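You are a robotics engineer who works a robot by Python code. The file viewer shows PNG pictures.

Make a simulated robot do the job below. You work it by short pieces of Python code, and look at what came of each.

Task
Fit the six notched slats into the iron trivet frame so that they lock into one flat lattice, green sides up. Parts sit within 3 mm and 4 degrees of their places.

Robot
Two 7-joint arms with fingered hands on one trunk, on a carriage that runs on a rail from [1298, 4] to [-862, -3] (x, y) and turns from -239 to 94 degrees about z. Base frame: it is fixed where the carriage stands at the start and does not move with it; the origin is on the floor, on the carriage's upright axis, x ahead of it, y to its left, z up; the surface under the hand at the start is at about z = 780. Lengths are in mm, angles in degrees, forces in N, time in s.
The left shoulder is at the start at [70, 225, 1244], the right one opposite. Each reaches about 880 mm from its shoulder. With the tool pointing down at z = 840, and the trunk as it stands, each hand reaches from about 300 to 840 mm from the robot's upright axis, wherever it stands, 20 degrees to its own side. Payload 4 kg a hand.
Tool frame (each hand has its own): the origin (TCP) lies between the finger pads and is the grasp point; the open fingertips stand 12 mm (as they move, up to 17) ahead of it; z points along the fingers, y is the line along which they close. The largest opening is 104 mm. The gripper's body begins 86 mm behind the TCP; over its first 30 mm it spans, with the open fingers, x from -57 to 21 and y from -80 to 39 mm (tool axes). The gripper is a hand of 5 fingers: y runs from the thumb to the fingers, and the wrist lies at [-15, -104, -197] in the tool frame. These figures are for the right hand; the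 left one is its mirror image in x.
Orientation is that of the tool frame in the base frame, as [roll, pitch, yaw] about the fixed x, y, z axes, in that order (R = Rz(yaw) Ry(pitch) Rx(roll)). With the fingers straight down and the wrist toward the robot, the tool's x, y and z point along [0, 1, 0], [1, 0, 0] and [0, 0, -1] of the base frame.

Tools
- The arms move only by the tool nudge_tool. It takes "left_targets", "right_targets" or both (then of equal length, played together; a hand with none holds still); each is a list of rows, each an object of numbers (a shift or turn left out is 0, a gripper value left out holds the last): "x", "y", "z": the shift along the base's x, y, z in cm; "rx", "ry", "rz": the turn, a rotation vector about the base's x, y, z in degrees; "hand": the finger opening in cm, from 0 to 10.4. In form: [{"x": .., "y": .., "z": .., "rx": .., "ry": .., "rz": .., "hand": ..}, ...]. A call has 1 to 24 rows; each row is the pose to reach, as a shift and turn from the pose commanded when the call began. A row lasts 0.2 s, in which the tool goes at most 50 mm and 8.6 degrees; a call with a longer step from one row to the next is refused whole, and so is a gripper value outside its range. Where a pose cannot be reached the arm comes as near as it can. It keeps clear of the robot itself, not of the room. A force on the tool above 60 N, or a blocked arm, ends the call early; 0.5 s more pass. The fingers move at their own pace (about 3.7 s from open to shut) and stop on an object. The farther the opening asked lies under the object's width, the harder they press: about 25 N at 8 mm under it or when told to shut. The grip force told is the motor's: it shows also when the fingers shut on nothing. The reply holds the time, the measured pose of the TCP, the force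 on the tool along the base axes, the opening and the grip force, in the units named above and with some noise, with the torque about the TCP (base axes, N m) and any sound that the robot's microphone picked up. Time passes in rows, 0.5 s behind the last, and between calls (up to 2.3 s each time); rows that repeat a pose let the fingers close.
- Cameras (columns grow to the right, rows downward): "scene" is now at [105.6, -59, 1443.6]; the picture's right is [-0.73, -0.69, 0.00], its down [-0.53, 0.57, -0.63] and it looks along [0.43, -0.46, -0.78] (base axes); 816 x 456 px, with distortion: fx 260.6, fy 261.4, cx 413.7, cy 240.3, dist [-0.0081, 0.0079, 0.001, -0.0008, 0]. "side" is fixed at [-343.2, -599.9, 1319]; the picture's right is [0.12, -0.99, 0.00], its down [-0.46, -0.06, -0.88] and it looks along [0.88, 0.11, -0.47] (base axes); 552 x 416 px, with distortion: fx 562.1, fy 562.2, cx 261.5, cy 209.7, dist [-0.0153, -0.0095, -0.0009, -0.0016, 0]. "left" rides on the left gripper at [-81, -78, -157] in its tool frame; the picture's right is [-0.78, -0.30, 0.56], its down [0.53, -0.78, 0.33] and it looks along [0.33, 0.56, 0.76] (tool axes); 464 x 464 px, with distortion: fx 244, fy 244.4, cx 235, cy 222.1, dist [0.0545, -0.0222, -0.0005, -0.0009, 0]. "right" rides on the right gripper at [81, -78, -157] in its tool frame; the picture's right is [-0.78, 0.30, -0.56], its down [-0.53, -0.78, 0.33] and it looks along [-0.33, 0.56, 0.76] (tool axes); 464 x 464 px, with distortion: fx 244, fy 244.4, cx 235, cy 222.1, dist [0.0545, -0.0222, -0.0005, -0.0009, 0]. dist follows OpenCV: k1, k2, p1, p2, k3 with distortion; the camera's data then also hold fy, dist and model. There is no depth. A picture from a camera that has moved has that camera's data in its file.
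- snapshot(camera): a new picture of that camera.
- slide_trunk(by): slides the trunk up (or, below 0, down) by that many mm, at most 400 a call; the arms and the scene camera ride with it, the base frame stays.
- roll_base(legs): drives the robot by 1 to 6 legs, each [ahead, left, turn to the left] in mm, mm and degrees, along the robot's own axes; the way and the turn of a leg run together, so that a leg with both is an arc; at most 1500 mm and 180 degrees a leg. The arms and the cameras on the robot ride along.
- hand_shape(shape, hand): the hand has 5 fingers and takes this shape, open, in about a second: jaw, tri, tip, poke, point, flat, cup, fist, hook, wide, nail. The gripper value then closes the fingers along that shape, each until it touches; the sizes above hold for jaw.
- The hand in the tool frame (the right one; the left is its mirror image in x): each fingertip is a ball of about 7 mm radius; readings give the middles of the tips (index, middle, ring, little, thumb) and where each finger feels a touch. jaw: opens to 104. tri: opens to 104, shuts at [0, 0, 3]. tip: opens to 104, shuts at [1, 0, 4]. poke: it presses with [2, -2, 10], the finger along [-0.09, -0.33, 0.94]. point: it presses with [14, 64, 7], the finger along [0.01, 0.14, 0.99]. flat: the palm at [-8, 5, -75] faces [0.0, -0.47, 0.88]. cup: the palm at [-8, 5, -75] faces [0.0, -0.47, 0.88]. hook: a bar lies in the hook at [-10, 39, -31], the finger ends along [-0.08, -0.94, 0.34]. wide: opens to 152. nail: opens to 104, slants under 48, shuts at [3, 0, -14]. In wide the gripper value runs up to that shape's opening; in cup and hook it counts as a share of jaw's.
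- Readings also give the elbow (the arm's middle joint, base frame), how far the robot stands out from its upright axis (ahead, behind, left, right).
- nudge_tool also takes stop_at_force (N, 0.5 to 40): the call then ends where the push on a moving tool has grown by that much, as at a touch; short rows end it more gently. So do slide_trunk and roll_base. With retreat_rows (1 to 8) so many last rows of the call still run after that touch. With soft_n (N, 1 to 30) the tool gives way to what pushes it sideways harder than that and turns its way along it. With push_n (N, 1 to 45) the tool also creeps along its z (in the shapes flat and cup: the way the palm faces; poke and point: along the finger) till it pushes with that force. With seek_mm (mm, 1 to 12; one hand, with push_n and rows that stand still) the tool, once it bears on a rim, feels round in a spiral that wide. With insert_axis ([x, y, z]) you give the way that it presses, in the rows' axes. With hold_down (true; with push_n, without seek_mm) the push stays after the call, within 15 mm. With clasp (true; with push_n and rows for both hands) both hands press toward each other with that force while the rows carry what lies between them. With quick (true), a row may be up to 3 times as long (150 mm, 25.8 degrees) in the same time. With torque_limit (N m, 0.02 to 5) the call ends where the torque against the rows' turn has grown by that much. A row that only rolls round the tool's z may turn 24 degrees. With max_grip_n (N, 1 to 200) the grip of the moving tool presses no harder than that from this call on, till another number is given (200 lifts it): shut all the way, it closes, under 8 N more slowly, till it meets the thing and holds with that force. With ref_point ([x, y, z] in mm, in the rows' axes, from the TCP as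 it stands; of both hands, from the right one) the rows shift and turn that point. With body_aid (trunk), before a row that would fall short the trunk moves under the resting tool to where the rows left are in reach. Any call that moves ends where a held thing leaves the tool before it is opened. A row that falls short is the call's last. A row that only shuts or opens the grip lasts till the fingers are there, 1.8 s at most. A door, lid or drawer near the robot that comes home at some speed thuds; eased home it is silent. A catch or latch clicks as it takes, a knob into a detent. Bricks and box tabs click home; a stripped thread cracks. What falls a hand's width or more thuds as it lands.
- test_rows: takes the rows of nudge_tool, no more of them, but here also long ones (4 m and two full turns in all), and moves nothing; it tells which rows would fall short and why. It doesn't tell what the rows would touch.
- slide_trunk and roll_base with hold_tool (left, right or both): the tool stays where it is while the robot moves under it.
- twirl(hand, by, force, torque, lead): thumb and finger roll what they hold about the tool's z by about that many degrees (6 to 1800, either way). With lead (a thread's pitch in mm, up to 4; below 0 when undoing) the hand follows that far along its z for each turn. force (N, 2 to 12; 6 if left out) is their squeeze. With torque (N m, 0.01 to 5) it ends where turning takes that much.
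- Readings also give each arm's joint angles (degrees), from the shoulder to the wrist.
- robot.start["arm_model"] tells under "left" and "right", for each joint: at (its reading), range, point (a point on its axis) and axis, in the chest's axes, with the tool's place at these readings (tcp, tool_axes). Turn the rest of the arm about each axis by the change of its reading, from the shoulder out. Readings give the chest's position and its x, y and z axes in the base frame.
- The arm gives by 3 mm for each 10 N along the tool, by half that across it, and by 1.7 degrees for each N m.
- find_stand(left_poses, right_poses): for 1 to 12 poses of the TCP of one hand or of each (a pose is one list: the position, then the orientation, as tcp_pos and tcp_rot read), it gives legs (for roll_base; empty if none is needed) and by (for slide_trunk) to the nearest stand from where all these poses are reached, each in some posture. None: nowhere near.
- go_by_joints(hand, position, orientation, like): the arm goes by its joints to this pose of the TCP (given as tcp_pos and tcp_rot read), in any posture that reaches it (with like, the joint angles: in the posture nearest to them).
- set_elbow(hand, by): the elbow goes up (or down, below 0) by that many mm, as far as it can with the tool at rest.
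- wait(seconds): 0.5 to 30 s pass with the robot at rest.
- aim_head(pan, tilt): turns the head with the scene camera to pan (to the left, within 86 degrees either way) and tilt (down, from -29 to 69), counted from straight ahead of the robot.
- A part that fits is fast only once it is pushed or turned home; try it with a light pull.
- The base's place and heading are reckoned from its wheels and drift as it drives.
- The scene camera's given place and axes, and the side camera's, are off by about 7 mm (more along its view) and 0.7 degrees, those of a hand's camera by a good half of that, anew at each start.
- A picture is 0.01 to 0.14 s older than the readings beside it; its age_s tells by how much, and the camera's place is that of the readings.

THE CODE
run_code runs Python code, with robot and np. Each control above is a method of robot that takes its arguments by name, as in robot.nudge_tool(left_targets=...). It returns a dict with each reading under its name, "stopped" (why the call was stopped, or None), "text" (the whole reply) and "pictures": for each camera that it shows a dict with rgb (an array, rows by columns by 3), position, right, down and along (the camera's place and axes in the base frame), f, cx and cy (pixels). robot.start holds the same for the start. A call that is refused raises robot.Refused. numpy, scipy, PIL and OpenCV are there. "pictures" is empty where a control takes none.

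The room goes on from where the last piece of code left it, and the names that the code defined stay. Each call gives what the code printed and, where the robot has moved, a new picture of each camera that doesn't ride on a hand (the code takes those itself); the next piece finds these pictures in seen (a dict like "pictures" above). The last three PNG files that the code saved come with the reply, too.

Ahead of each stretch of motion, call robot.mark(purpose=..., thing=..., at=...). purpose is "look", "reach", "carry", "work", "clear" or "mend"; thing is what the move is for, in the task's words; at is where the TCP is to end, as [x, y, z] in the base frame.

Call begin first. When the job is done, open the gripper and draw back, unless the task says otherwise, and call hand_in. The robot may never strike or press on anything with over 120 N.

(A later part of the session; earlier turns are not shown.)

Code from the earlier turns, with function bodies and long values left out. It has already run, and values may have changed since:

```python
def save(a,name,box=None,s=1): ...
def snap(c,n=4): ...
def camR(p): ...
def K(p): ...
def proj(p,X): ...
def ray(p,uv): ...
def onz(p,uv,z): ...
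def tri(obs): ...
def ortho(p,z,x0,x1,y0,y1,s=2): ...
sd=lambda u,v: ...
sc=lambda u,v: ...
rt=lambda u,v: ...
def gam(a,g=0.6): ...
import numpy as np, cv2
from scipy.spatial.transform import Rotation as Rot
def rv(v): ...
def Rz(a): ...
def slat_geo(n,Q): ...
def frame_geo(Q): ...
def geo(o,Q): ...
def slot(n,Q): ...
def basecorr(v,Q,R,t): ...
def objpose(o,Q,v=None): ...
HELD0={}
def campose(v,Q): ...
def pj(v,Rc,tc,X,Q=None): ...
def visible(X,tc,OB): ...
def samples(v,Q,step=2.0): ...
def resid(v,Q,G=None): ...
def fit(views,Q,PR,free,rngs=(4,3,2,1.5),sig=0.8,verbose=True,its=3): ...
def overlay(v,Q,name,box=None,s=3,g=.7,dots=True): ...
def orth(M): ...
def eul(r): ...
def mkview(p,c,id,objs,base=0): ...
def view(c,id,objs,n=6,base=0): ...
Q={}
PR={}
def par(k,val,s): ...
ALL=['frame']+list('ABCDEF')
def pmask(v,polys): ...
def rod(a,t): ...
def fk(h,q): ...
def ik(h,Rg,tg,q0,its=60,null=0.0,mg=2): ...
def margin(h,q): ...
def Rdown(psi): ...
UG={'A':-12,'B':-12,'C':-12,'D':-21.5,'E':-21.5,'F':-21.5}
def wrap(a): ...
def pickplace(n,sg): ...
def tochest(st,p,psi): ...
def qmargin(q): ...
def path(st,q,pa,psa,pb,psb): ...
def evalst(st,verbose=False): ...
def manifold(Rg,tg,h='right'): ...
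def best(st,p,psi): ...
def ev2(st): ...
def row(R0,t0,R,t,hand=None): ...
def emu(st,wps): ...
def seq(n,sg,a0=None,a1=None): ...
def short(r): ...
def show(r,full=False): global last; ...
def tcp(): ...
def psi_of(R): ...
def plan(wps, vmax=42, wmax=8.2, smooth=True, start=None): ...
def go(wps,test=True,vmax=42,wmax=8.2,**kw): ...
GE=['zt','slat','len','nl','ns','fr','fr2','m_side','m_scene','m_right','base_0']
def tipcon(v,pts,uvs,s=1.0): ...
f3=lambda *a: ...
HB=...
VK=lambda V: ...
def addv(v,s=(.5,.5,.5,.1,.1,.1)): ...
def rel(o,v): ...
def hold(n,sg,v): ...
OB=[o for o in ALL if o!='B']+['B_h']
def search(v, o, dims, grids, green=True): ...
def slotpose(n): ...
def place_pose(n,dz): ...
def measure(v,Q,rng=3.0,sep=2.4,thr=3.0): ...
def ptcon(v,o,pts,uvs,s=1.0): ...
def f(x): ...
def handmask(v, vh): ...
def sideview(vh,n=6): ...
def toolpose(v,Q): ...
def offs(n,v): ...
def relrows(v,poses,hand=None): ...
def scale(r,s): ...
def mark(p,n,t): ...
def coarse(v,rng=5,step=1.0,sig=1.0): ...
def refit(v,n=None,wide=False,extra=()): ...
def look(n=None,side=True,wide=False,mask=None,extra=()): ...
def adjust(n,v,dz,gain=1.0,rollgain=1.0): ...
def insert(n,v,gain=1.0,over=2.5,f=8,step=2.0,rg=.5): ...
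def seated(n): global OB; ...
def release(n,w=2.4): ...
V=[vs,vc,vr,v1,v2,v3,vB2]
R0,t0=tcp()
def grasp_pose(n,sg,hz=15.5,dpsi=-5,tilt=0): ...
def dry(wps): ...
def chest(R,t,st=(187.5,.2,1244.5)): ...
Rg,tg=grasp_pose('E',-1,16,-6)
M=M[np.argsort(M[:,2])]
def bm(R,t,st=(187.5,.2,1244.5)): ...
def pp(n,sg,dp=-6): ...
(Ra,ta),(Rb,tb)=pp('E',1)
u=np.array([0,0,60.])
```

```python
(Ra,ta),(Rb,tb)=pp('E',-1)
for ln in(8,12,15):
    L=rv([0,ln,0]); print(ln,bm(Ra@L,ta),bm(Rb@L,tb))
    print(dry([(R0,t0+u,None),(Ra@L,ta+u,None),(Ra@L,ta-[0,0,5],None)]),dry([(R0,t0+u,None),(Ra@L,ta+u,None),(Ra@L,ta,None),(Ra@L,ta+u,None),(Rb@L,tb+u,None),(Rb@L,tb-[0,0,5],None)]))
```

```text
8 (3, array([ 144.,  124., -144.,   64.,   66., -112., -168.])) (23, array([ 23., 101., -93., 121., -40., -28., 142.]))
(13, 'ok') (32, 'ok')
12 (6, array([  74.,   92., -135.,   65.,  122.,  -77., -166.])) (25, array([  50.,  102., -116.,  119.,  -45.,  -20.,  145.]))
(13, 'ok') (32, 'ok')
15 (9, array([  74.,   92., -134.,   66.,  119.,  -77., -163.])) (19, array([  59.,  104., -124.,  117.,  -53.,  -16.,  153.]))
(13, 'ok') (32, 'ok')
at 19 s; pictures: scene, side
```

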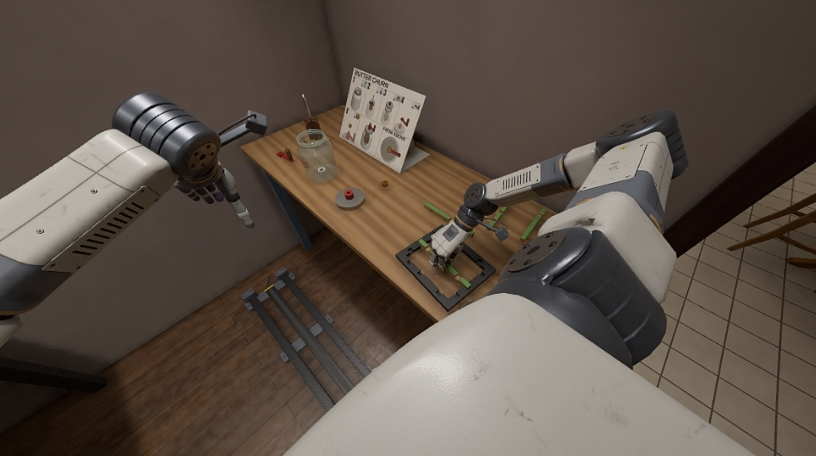

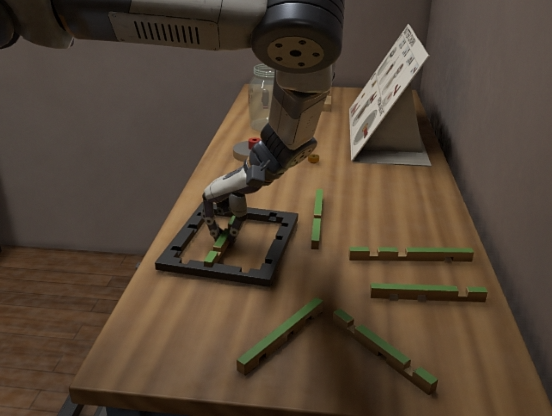

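```python
def seated(n):
    global OB
    par(n+'_in',[0]*6,[.2,.2,.2,.5,.1,.1]); OB=[o for o in OB if o not in(n+'_h',n+'_in')]+[n+'_in']
def grasp_pose(n,sg,hz=15.5,dpsi=-5,lean=0):
    R,t=objpose(n,Q); Rt=Rdown(Q[n][2]+90*sg+dpsi)@rv([0,lean,0]); return Rt,t+R@[UG[n],0,hz-3.5]+Rt@[0,1.0,-3.5]
release('B',2.4)
Rg,tg=grasp_pose('E',-1,15.5,-6,10); R0,t0=tcp(); mark('reach','E',tg)
r=go([(R0,t0+[0,0,50],3.4),(Rg,tg+[0,0,65],3.4),(Rg,tg+[0,0,18],3.4)])
HO=[np.array(HB+[(630,985),(612,905),(650,845),(700,860),(742,865),(770,795),(855,740),(860,700),(890,685),(865,665),(815,705),(765,775),(715,770),(662,725),(690,620),(765,550)])/3]
v=look(None,mask=HO); overlay(v,Q,'a.png',None,3); overlay(v['side'],Q,'b.png',(145,170,330,295),8)
```

```text
stopped: None time_s=21.0 tcp_pos=[518.0, -424.8, 803.7] tcp_rot=[177.8, 0.1, 167.4] contact_force=[0.1, 0.5, 0.2] torque=[-0.04, 0.0, 0.0] grip_width=25.5 grip_force=0.0 joint angles=[30.4, 88.2, -75.1, 96.1, 138.6, -43.5, -108.2]
    {'right_mean force': [0.15, 0.07, 0.31], 'right_fingertips': [[9.2, 18.8, 4.1], [-8.0, 18.5, 4.1], [-25.1, -6.1, -58.0], [-37.6, -7.2, -63.5], [0.2, -20.9, 3.3]], "right joints allow a turn about the tool's z of": [70.0, -130.0]}
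stopped: None time_s=24.0 tcp_pos=[279.7, -671.2, 816.6] tcp_rot=[179.8, -9.7, -142.6] contact_force=[0.2, -0.4, 0.4] torque=[-0.01, 0.01, 0.0] grip_width=34.1 grip_force=0.2 joint angles=[22.7, 95.3, -86.6, 68.6, 127.3, -74.7, -169.3]
    {'right_fingertips': [[8.9, 24.3, 4.1], [-8.7, 24.2, 4.3], [-24.9, -7.3, -55.4], [-35.6, -9.0, -61.0], [-0.3, -23.9, 2.4]], "right joints allow a turn about the tool's z of": [180.0, -10.0]}
   pose err [-1.07  3.96  0.47] [ 0.21 -0.13 -0.38]
r13:n443/0.18 r13s:n1249/0.26
v_r13 [-0.04 -0.21  1.43  0.04 -0.2   0.23] +- [0.18 0.12 0.19 0.12 0.17 0.05]
at 24 s; pictures: scene, side, a.png, b.png
```

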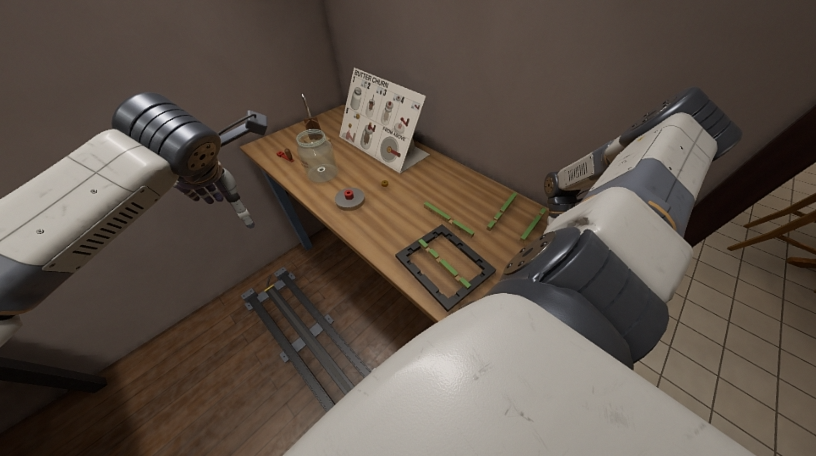

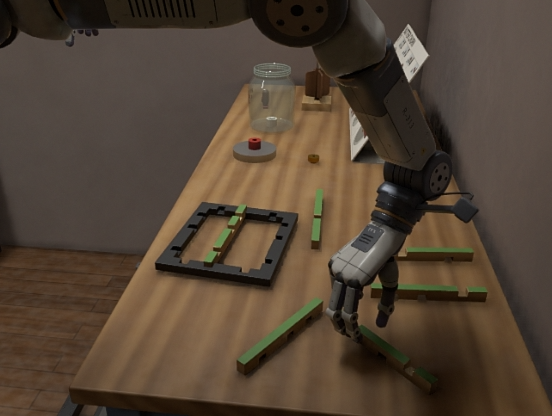

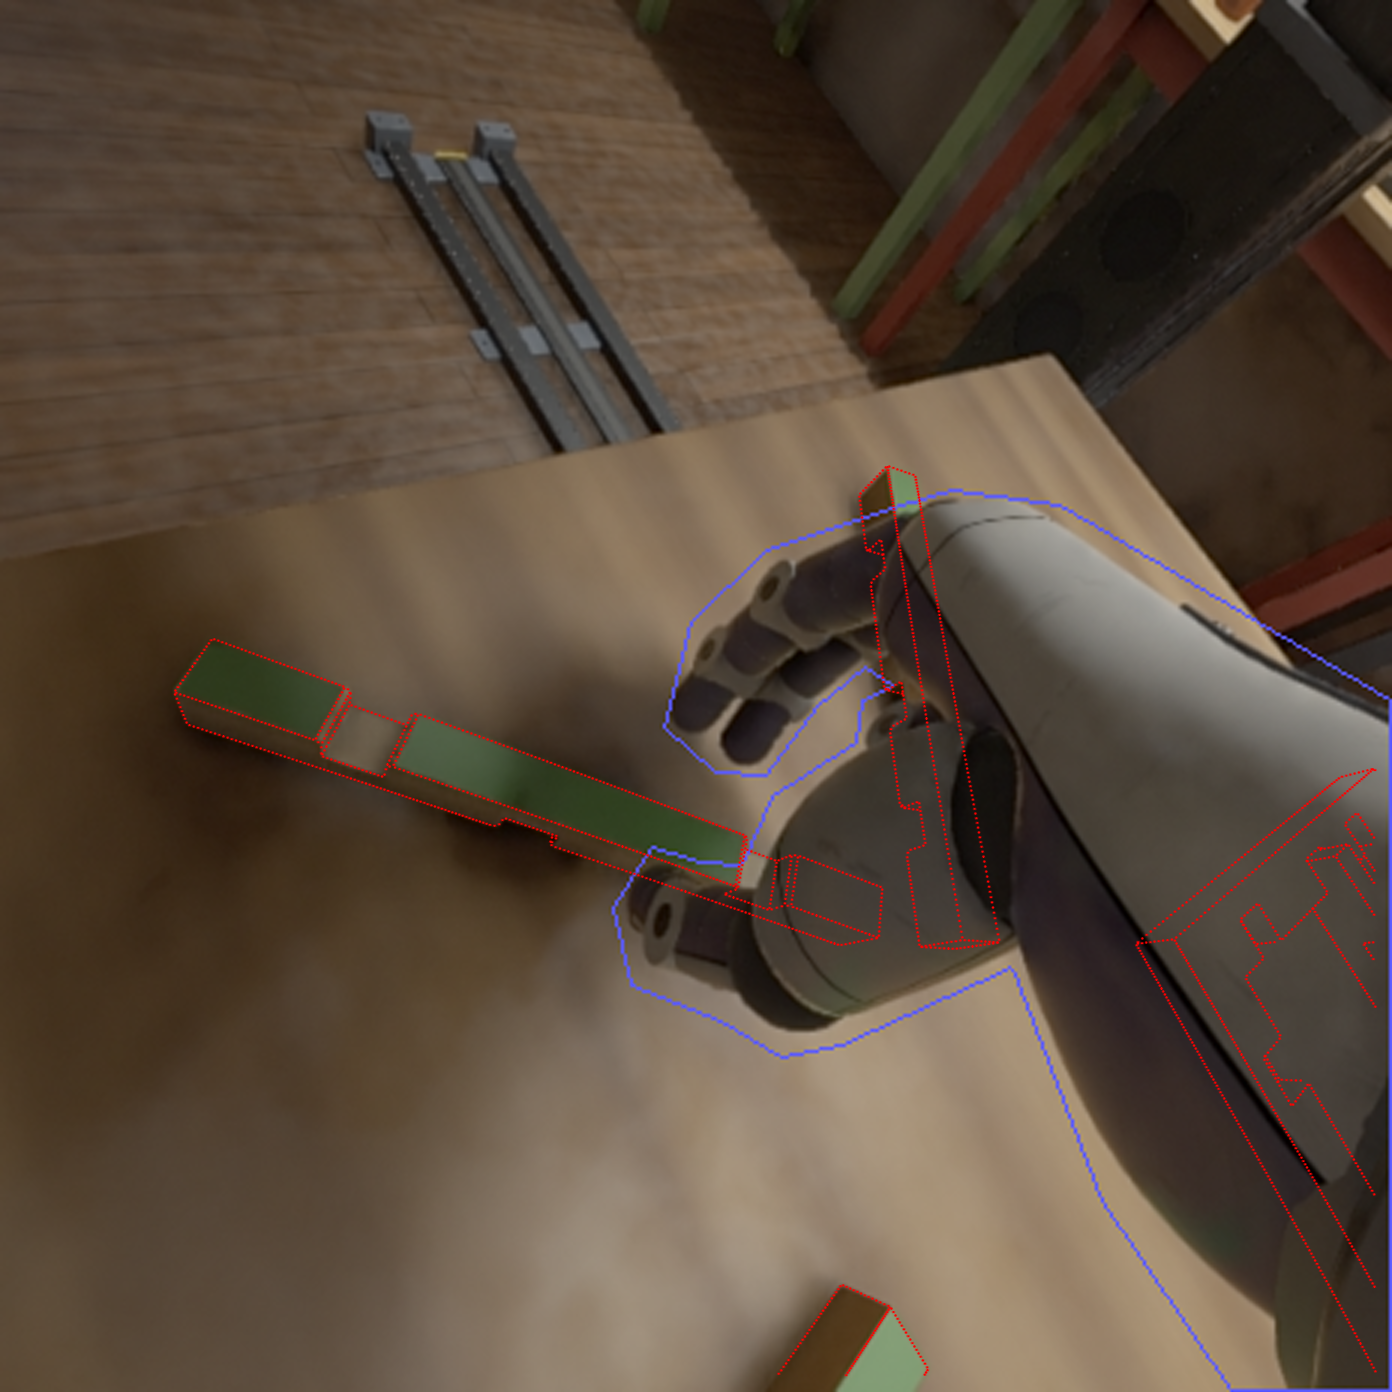

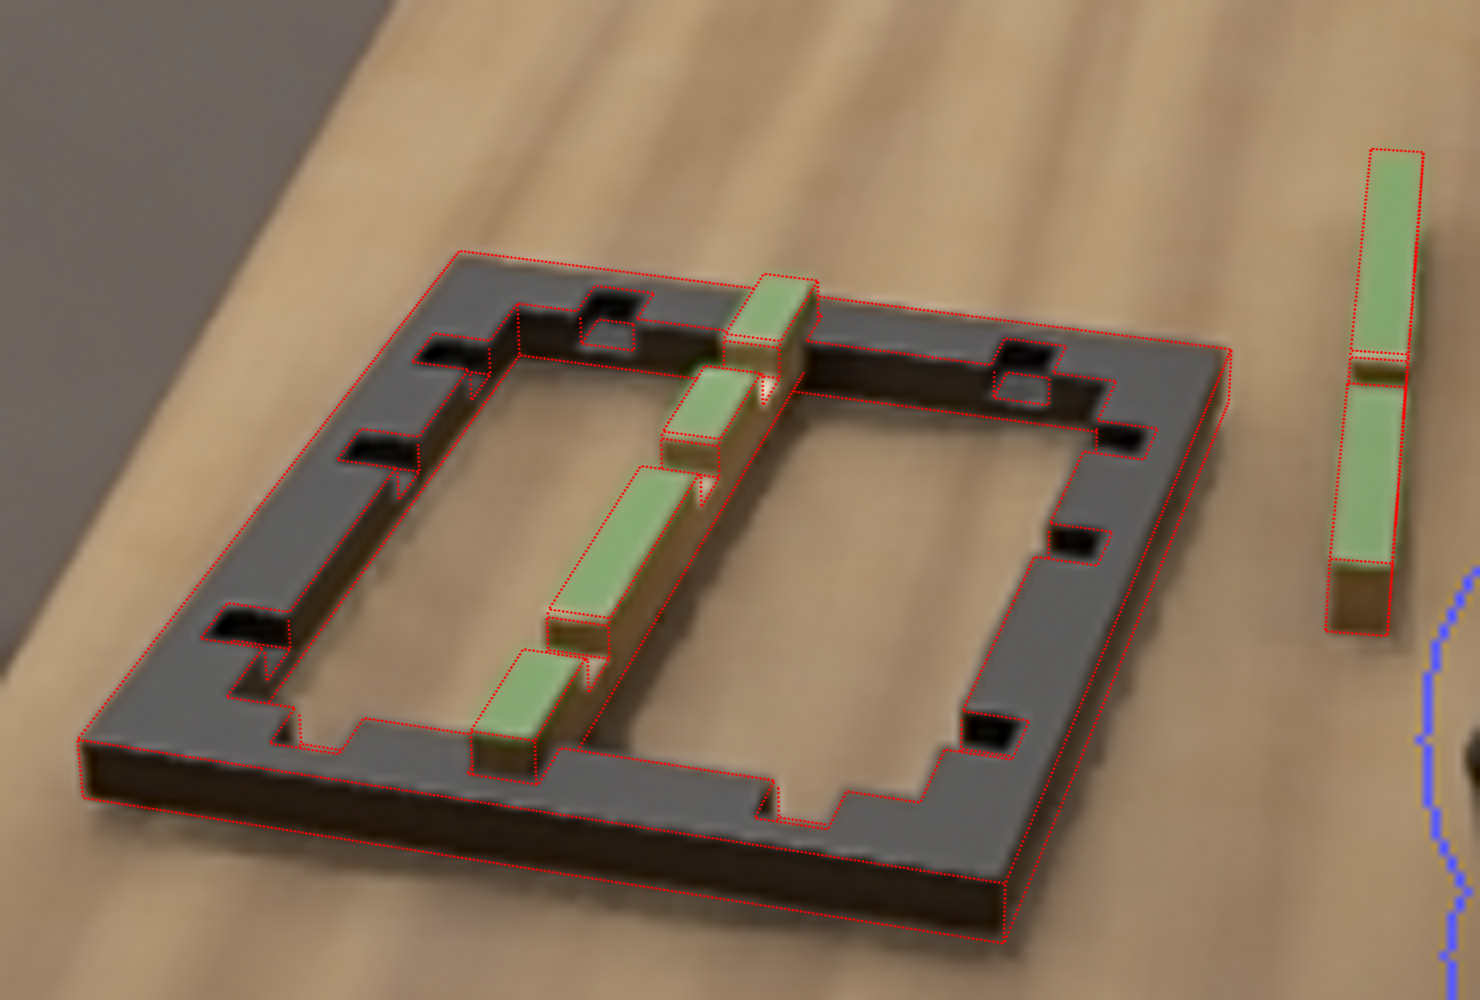

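```python
def addglobal(v,verbose=('zt','slat','len','nl','ns','m_right')):
    V.append(v); PR['v_'+v['id']]=(np.zeros(6),[1.3,1.3,1.3,.15,.15,.15])
    fit(V,Q,PR,GE+ALL+VK(V)+[k for k in Q if k.endswith('_in')],rngs=(2,1.5),verbose=list(verbose),its=2)
addglobal(v)
def hold(n,Rg,tg):
    global OB
    o=n+'_h'; Ro,to=objpose(n,Q); HELD0[o]=Rg.T@Ro; par(o,np.r_[Rg.T@(to-tg),0,0,0],[3,3,2,6,4,4]); OB=[x for x in OB if x not in(n,o)]+[o]
def grab(n,v,Rg,tg):
    rw=relrows(v,[(Rg,tg)])[0]; a=scale(rw,1); a['z']*=.45; b=scale(rw,1); b['z']*=.85
    rows=[dict(a,hand=2.8),dict(b,hand=2.8),dict(rw,hand=2.8),dict(rw,hand=0.0)]
    print(robot.test_rows(right_targets=rows)['text'][:200])
    r=robot.nudge_tool(right_targets=rows); show(r); hold(n,Rg,tg)
Rg,tg=grasp_pose('E',-1,15.0,-6,10)
grab('E',v,Rg,tg)
v=look('E',wide=True); overlay(v,Q,'a.png',(30,150,380,380),4)
Ro,to=objpose('E_h',Q,v); print(to,Rot.from_matrix(Ro).as_euler('xyz',degrees=True))
```

```text
s0:n1457/0.22 c0:n310/0.12 r0:n950/0.17 r1:n1052/0.17 r2:n762/0.18 r3:n696/0.16 r12:n1668/0.17 r13:n441/0.17
zt [781.61] +- [1.16]
slat [13.95 19.08 14.28  1.34  1.18] +- [0.05 0.1  0.21 0.13 0.37]
len [216.19 179.62] +- [0.56 0.58]
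nl [-66.33  16.03  66.4 ] +- [0.18 0.13 0.22]
ns [-53.     9.29  53.07] +- [0.15 0.13 0.18]
m_right [ 0.32  1.92 10.69 -0.26 -0.02 -0.09] +- [0.57 0.58 1.2  0.1  0.08 0.12]
every row is in reach
right fingertips at the last pose, as now bent (base frame): [[259.0, -664.0, 791.0], [273.0, -654.0, 787.0], [312.0, -662.0, 842.0], [323.0, -656.0, 846.0], [295.0, -697.0, 790.
stopped: None time_s=26.8 tcp_pos=[280.4, -675.6, 793.7] tcp_rot=[179.9, -10.1, -142.1] contact_force=[0.1, -0.5, 0.4] torque=[0.02, -0.01, 0.0] grip_width=10.3 grip_force=25.4 joint angles=[22.1, 91.3, -87.0, 64.1, 127.2, -74.3, -170.3]
    {'right_fingertips': [[8.1, 9.7, 3.6], [-7.7, 10.8, 2.9], [-25.3, -7.8, -61.7], [-35.5, -7.7, -66.4], [-0.5, -12.3, 1.9]], 'right_touch': [[7.6, 6.5, 3.2], [-8.5, 6.4, 2.8], None, None, [0.2, -6.7, 2.8]], "right joints allow a turn about the tool's z of": [40.0, 0.0]}
r14:n458/0.19 r14s:n1196/0.27
v_r14 [-0.79  0.51  0.56 -0.06  0.    0.16] +- [0.49 0.19 0.55 0.19 0.18 0.15]
E_h [19.25 -1.58 16.44  2.66 -0.1   3.47] +- [0.11 0.18 0.36 0.37 0.29 0.17]
slat-slot: along,across,up [-283.51  164.18   -5.21] roll,pitch,yaw [  1.85   3.75 138.11] ends [-126.81  104.26   -5.69] [-440.21  224.11   -4.73]
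[ 264.15 -691.41  782.04] [   3.23   -0.3  -138.89]
at 27 s; pictures: scene, side, a.png
```

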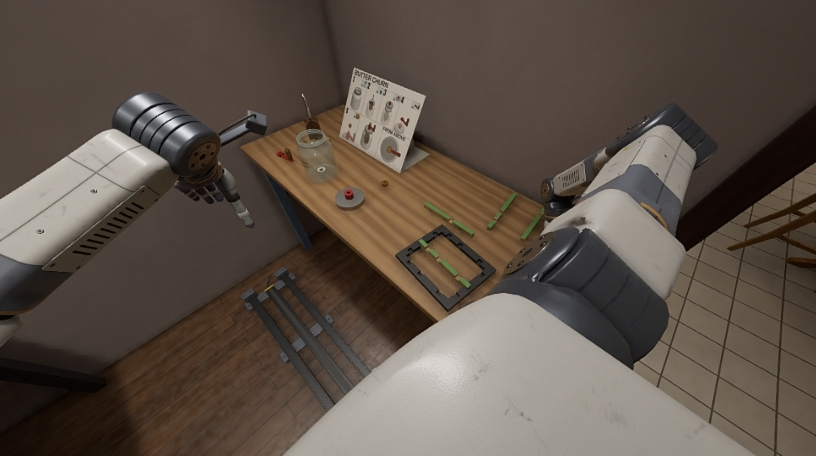

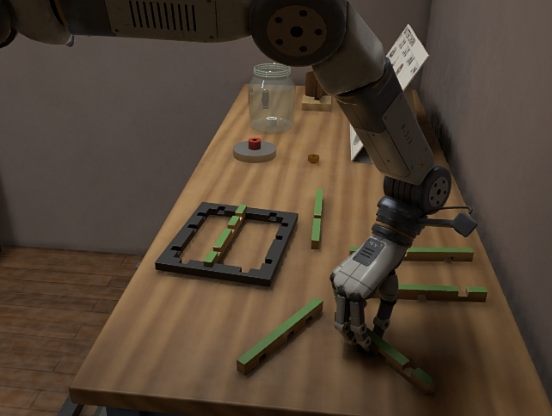

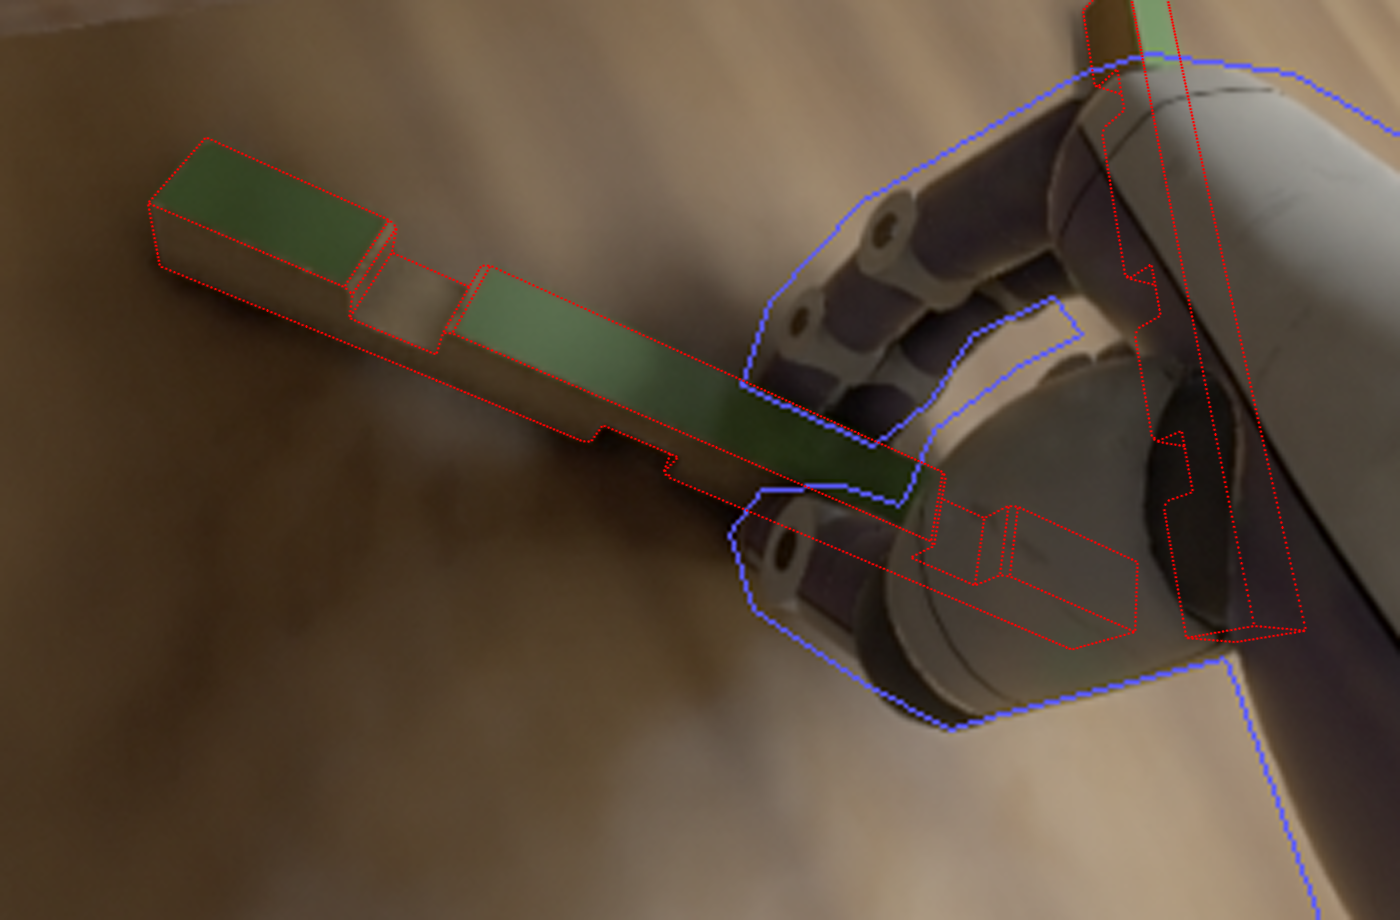

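```python
R0,t0=tcp(); Rp,tp=place_pose('E',29); print(tp,psi_of(Rp)); mark('carry','E',place_pose('E',0)[1])
r=go([(Rz(-4)@R0,t0+[0,0,50],None),(Rz(-70)@R0,(t0+tp)/2+[0,0,55],None),(Rp,tp+[0,0,22],None),(Rp,tp,None)])
v=look('E',wide=True); overlay(v,Q,'a.png',None,3); overlay(v['side'],Q,'b.png',(145,170,330,295),8)
```

```text
[ 458.85 -451.78  829.16] -10.07712729579199
stopped: None time_s=31.3 tcp_pos=[458.7, -451.6, 828.2] tcp_rot=[176.6, -10.3, 80.6] contact_force=[0.0, -0.8, -0.7] torque=[-0.05, -0.01, 0.03] grip_width=10.2 grip_force=24.9 joint angles=[75.7, 112.7, -133.1, 122.2, 153.8, 13.6, -65.9]
    {'right_fingertips': [[8.1, 9.7, 3.6], [-9.5, 11.5, 3.4], [-24.8, -3.4, -65.7], [-36.2, -4.7, -71.2], [-0.5, -12.3, 1.9]], 'right_touch': [[8.4, 6.4, 3.6], [-8.5, 7.3, 2.4], None, None, [-0.7, -8.4, 1.1]], "right joints allow a turn about the tool's z of": [20.0, -200.0]}
   pose err [ 1.3  -0.22 -1.02] [ 0.23 -0.2  -0.06]
r15:n1818/0.30 r15s:n1144/0.25
v_r15 [-1.17 -0.23 -1.81 -0.11 -0.11  0.  ] +- [0.04 0.06 0.12 0.06 0.04 0.02]
E_h [18.55 -1.41 16.55  2.36 -1.44  4.54] +- [0.08 0.16 0.3  0.27 0.23 0.15]
slat-slot: along,across,up [-1.08 -0.42 26.01] roll,pitch,yaw [-0.29  1.15 -1.2 ] ends [-1.05  1.47 27.81] [-1.12 -2.31 24.21]
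at 31 s; pictures: scene, side, a.png, b.png
```

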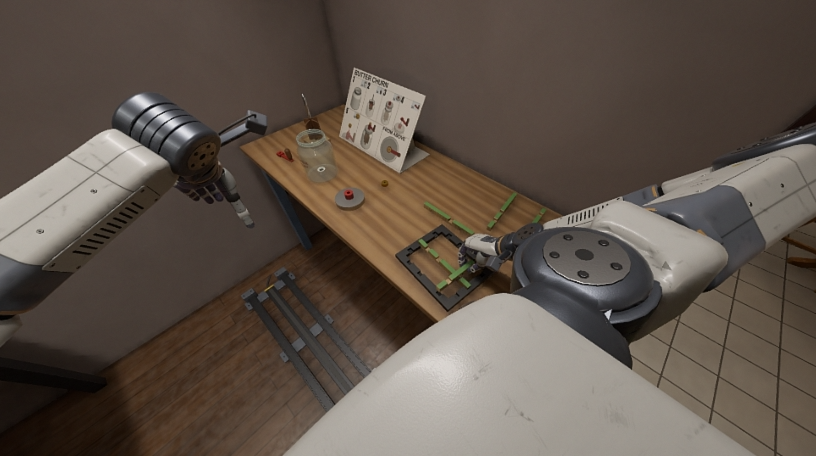

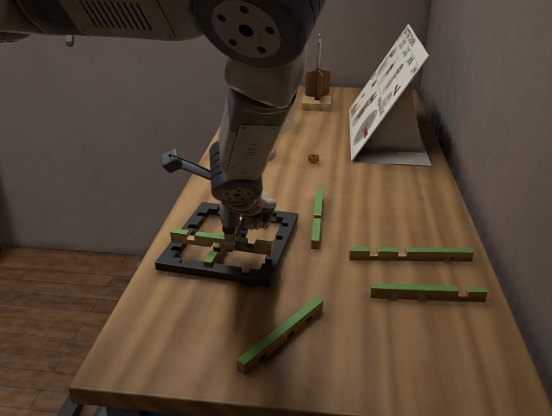

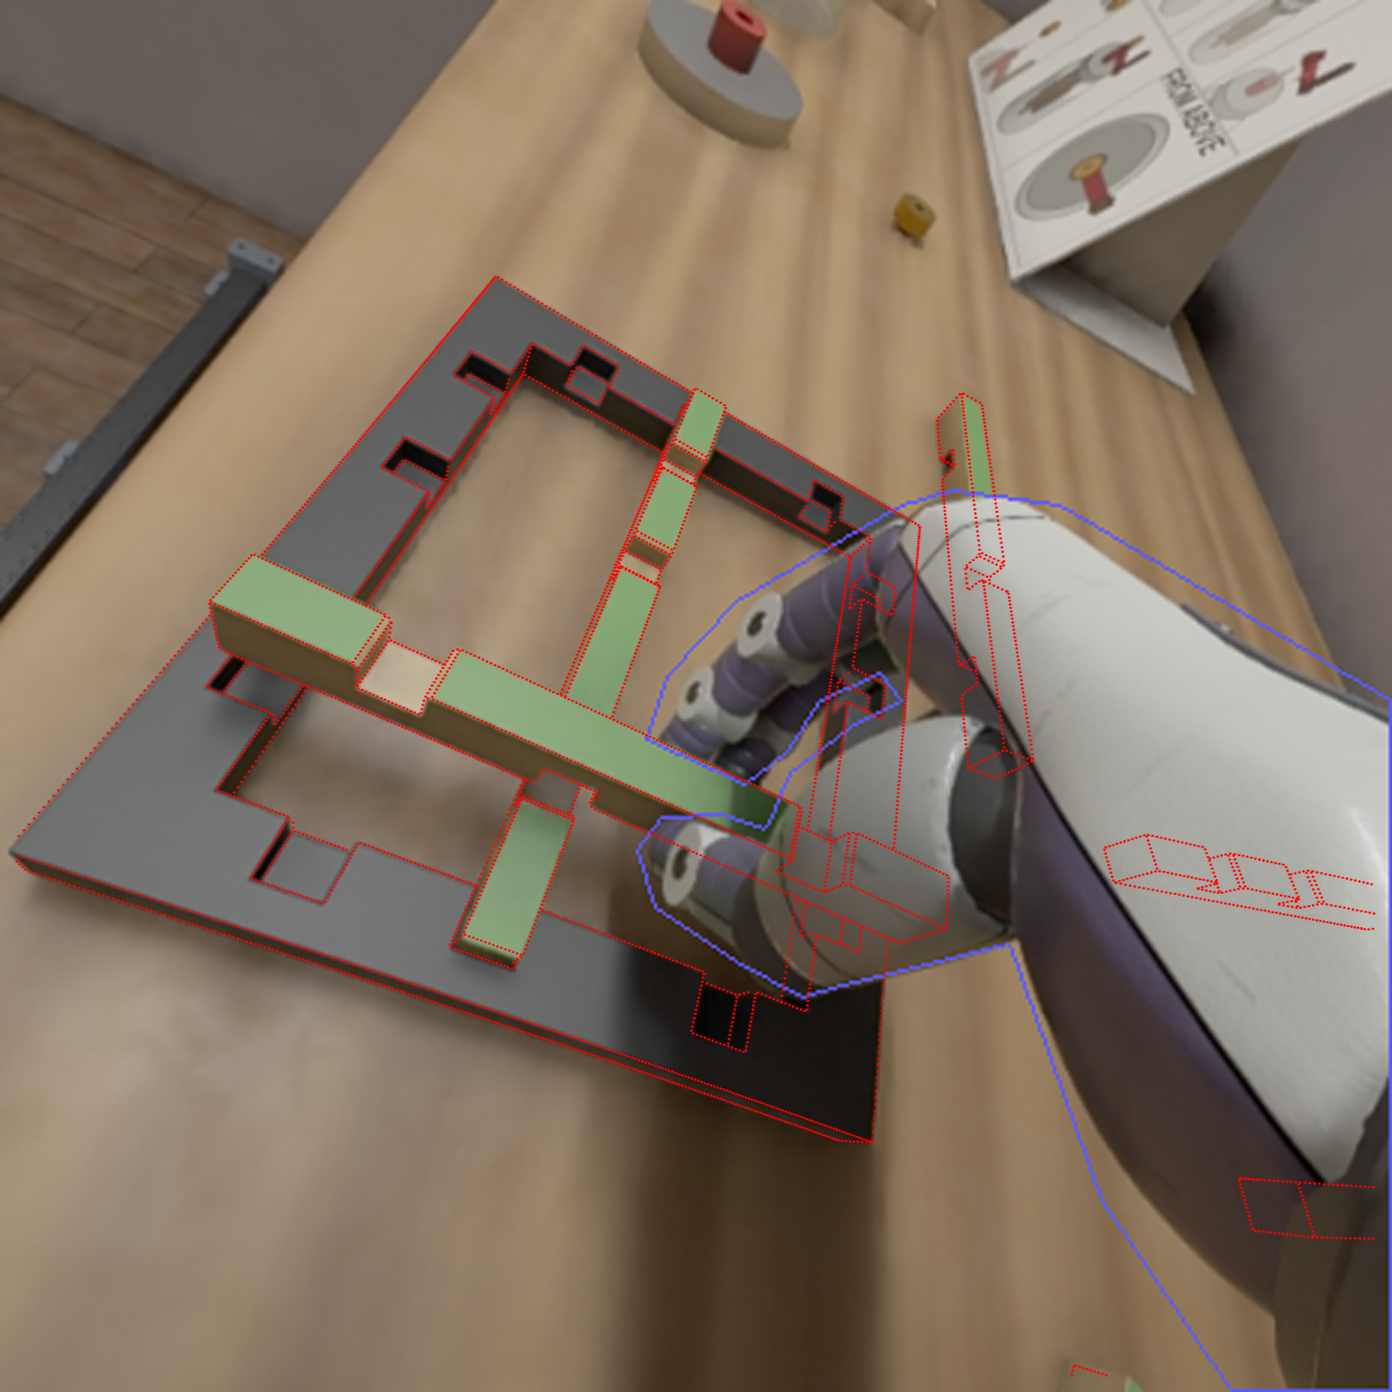

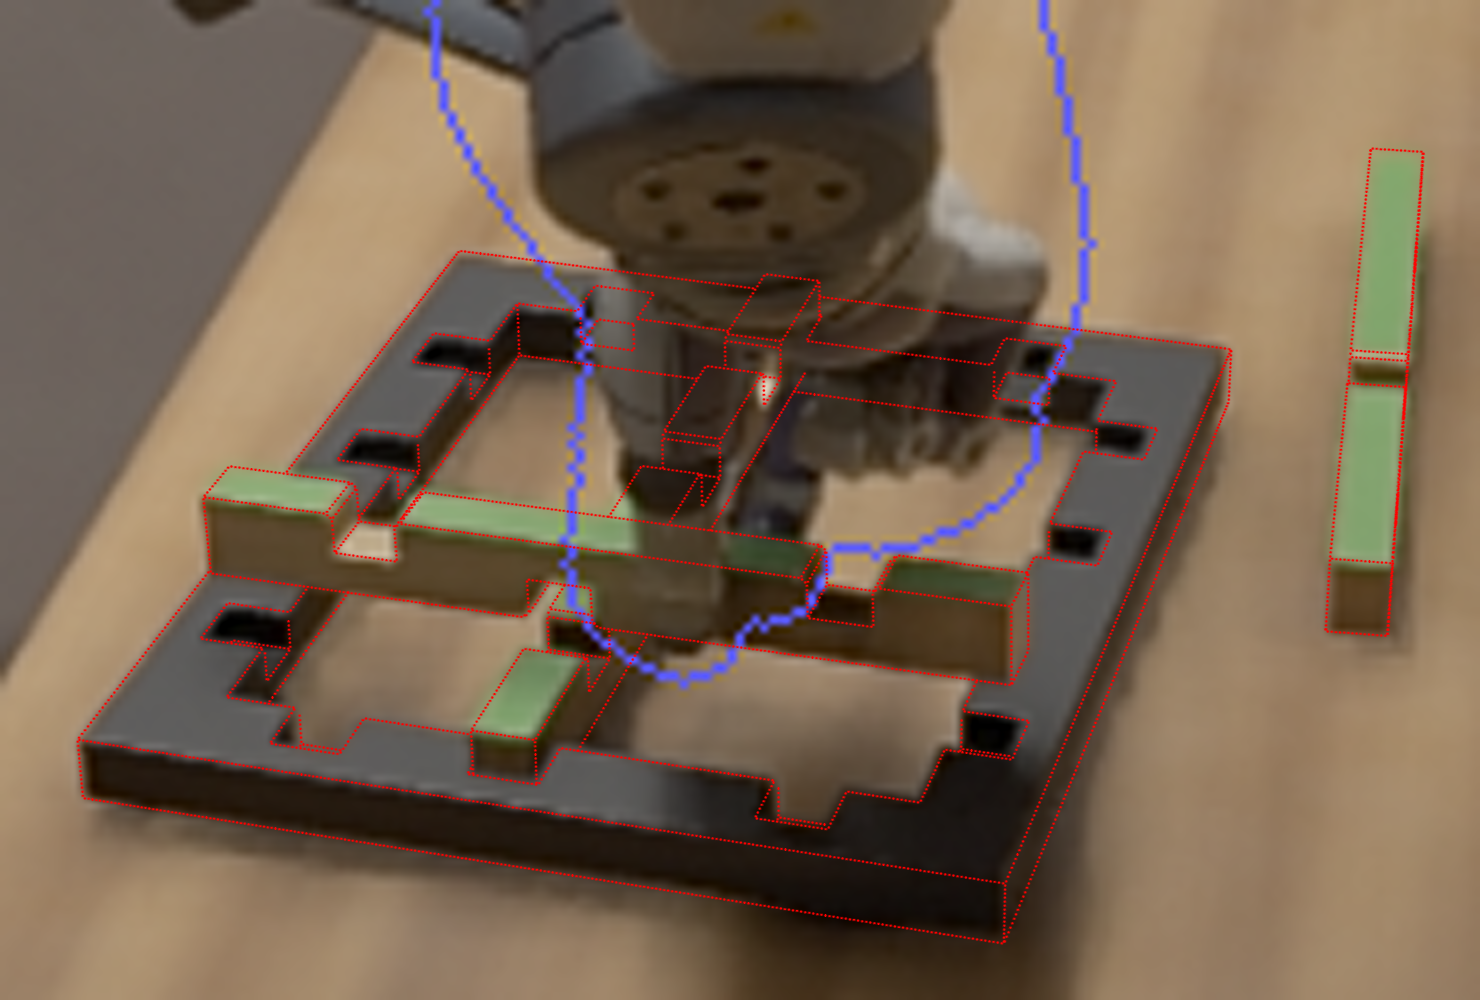

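```python
def freeze(v,n):
    # keep a view with a held slat for the joint fit under a name of its own
    o=n+'_h'; o2=o+v['id']; HELD0[o2]=HELD0[o]; par(o2,Q[o],[3,3,2,6,4,4]); w=dict(v); w['objs']=[o2 if x==o else x for x in v['objs']]
    s=dict(v['side']); s['objs']=w['objs']; s['tv']=w; s['wt']=.3; HK.append(o2); return w,s
HK=[]
par('i_right',[0,0,0],[.3,.7,.7]); par('i_side',[0,0,0],[.3,.7,.7]); GE+=['i_right','i_side']
def addglobal(vl,verbose=('zt','slat','len','nl','ns','fr','fr2','m_right','i_right','i_side')):
    for w in vl:
        V.append(w)
        if w['cam']=='right': PR['v_'+w['id']]=(np.zeros(6),[1.3,1.3,1.3,.15,.15,.15])
    fit(V,Q,PR,GE+ALL+VK(V)+[k for k in Q if k.endswith('_in')]+HK,rngs=(2.5,2,1.5),verbose=list(verbose)+[k for k in Q if k.endswith('_in')],its=2)
addglobal(freeze(v,'E')); refit(v,'E')
overlay(v,Q,'a.png',(0,80,330,400),4.5)
rw=adjust('E',v,-3); print(robot.test_rows(right_targets=[rw])['text'])
```

```text
s0:n1472/0.22 c0:n309/0.13 r0:n951/0.19 r1:n1057/0.18 r2:n761/0.17 r3:n694/0.17 r12:n1667/0.17 r13:n440/0.16 r15:n1829/0.28 r15s:n1161/0.24
zt [781.87] +- [1.02]
slat [13.93 19.03 14.28  1.36  1.11] +- [0.05 0.09 0.18 0.11 0.4 ]
len [216.28 179.71] +- [0.56 0.52]
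nl [-66.42  15.9   66.32] +- [0.18 0.11 0.2 ]
ns [-52.97   9.26  53.  ] +- [0.15 0.12 0.15]
fr [118.45 100.13  94.74  76.5  108.37  90.17] +- [0.28 0.24 0.23 0.19 0.27 0.23]
fr2 [14.85  5.82 13.84  0.84] +- [0.11 0.16 0.11 0.05]
m_right [ 0.3   2.16 11.01 -0.3   0.01 -0.07] +- [0.53 0.56 1.11 0.1  0.1  0.11]
i_right [-0.13  0.02  0.35] +- [0.16 0.31 0.31]
i_side [-0.05 -0.19  0.03] +- [0.25 0.67 0.69]
B_in [ 0.06 -0.2  -0.06 -0.15 -0.03 -0.14] +- [0.1  0.12 0.15 0.24 0.07 0.04]
r15:n1833/0.28 r15s:n1160/0.24
v_r15 [-0.92 -0.04 -1.47 -0.11 -0.11 -0.05] +- [0.04 0.06 0.11 0.05 0.04 0.02]
E_h [18.42 -1.47 16.52  2.36 -1.56  4.62] +- [0.08 0.16 0.29 0.27 0.22 0.14]
slat-slot: along,across,up [-1.11 -0.47 25.92] roll,pitch,yaw [-0.27  1.27 -1.29] ends [-1.07  1.56 27.9 ] [-1.16 -2.49 23.93]
slat-slot: along,across,up [-1.11 -0.47 25.92] roll,pitch,yaw [-0.27  1.27 -1.29] ends [-1.07  1.56 27.9 ] [-1.16 -2.49 23.93]
  cmd {'x': 0.017, 'y': 0.081, 'z': -2.938, 'rx': 1.289, 'ry': 0.109, 'rz': 1.287}
every row is in reach
right fingertips at the last pose, as now bent (base frame): [[470.0, -444.0, 797.0], [468.0, -461.0, 794.0], [446.0, -487.0, 858.0], [443.0, -500.0, 860.0], [447.0, -449.0, 796.0]]
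at 31 s; pictures: scene, side, a.png
```

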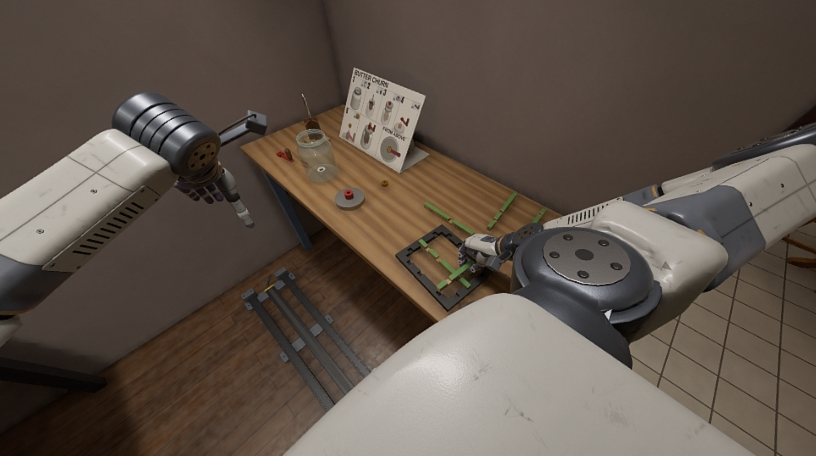

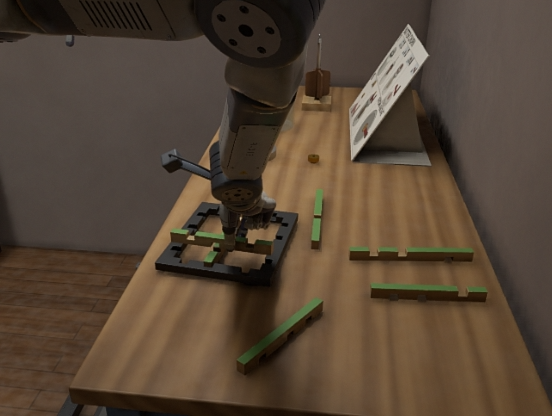

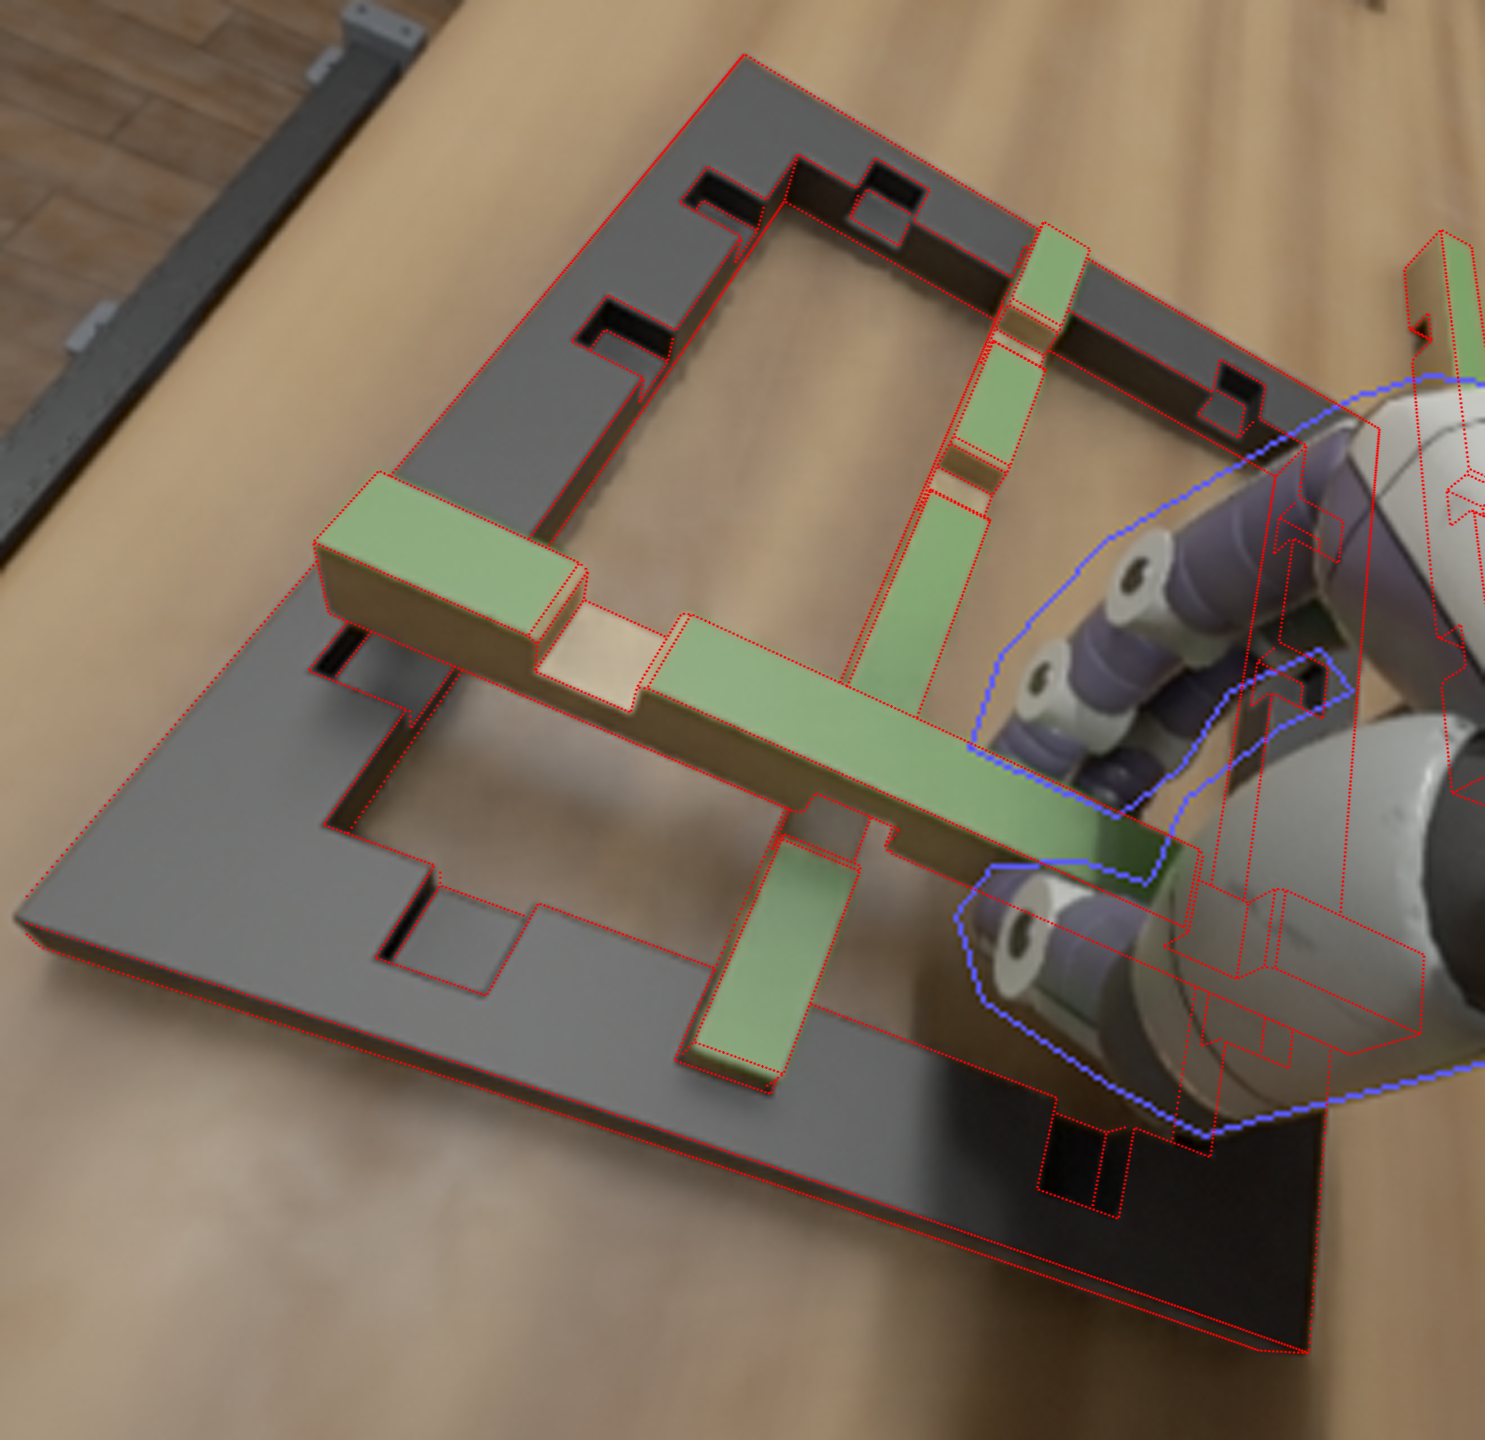

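```python
def score(v):
    v['M']=measure(v,Q,2.0); r=resid(v,Q); return (v['M']['w']*np.exp(-.5*(r/.35)**2)).sum()
k='v_'+v['id']; q0=Q[k].copy(); h0=Q['E_h'].copy(); res=[]
for d in [(0,0,0),(1,0,0),(-1,0,0),(0,1,0),(0,-1,0),(0,0,1.2),(0,0,-1.2),(1,0,-1.2),(1,-.5,-1.2)]:
    Q[k][:]=q0; Q[k][:3]+=d; Q['E_h'][:]=h0
    fit([v],Q,PR,[k,'E_h'],rngs=(2.5,2,1.5),verbose=False,its=2); res.append((score(v),Q[k].copy())); print(d,res[-1])
Q[k][:]=max(res,key=lambda x:x[0])[1]; offs('E',v)
overlay(v,Q,'a.png',(0,160,200,290),8)
```

```text
(0, 0, 0) (np.float64(1237.517965759246), array([-0.91, -0.05, -1.47, -0.1 , -0.11, -0.05]))
(1, 0, 0) (np.float64(1225.7581824962888), array([-0.84, -0.07, -1.46, -0.1 , -0.08, -0.04]))
(-1, 0, 0) (np.float64(1240.6413323457907), array([-0.95, -0.04, -1.47, -0.1 , -0.11, -0.06]))
(0, 1, 0) (np.float64(1238.3717416242907), array([-0.91, -0.05, -1.47, -0.1 , -0.11, -0.05]))
(0, -1, 0) (np.float64(1236.934483876665), array([-0.9 , -0.05, -1.47, -0.1 , -0.11, -0.05]))
(0, 0, 1.2) (np.float64(1236.3410512117466), array([-0.9 , -0.05, -1.47, -0.11, -0.11, -0.05]))
(0, 0, -1.2) (np.float64(1238.516556449084), array([-0.92, -0.05, -1.47, -0.1 , -0.11, -0.05]))
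(1, 0, -1.2) (np.float64(1229.3387579987973), array([-0.85, -0.07, -1.47, -0.09, -0.09, -0.05]))
(1, -0.5, -1.2) (np.float64(1228.075920046085), array([-0.85, -0.07, -1.47, -0.09, -0.09, -0.04]))
slat-slot: along,across,up [-1.11 -0.49 25.83] roll,pitch,yaw [-0.29  1.13 -1.23] ends [-1.07  1.44 27.59] [-1.15 -2.42 24.07]
at 31 s; pictures: a.png
```

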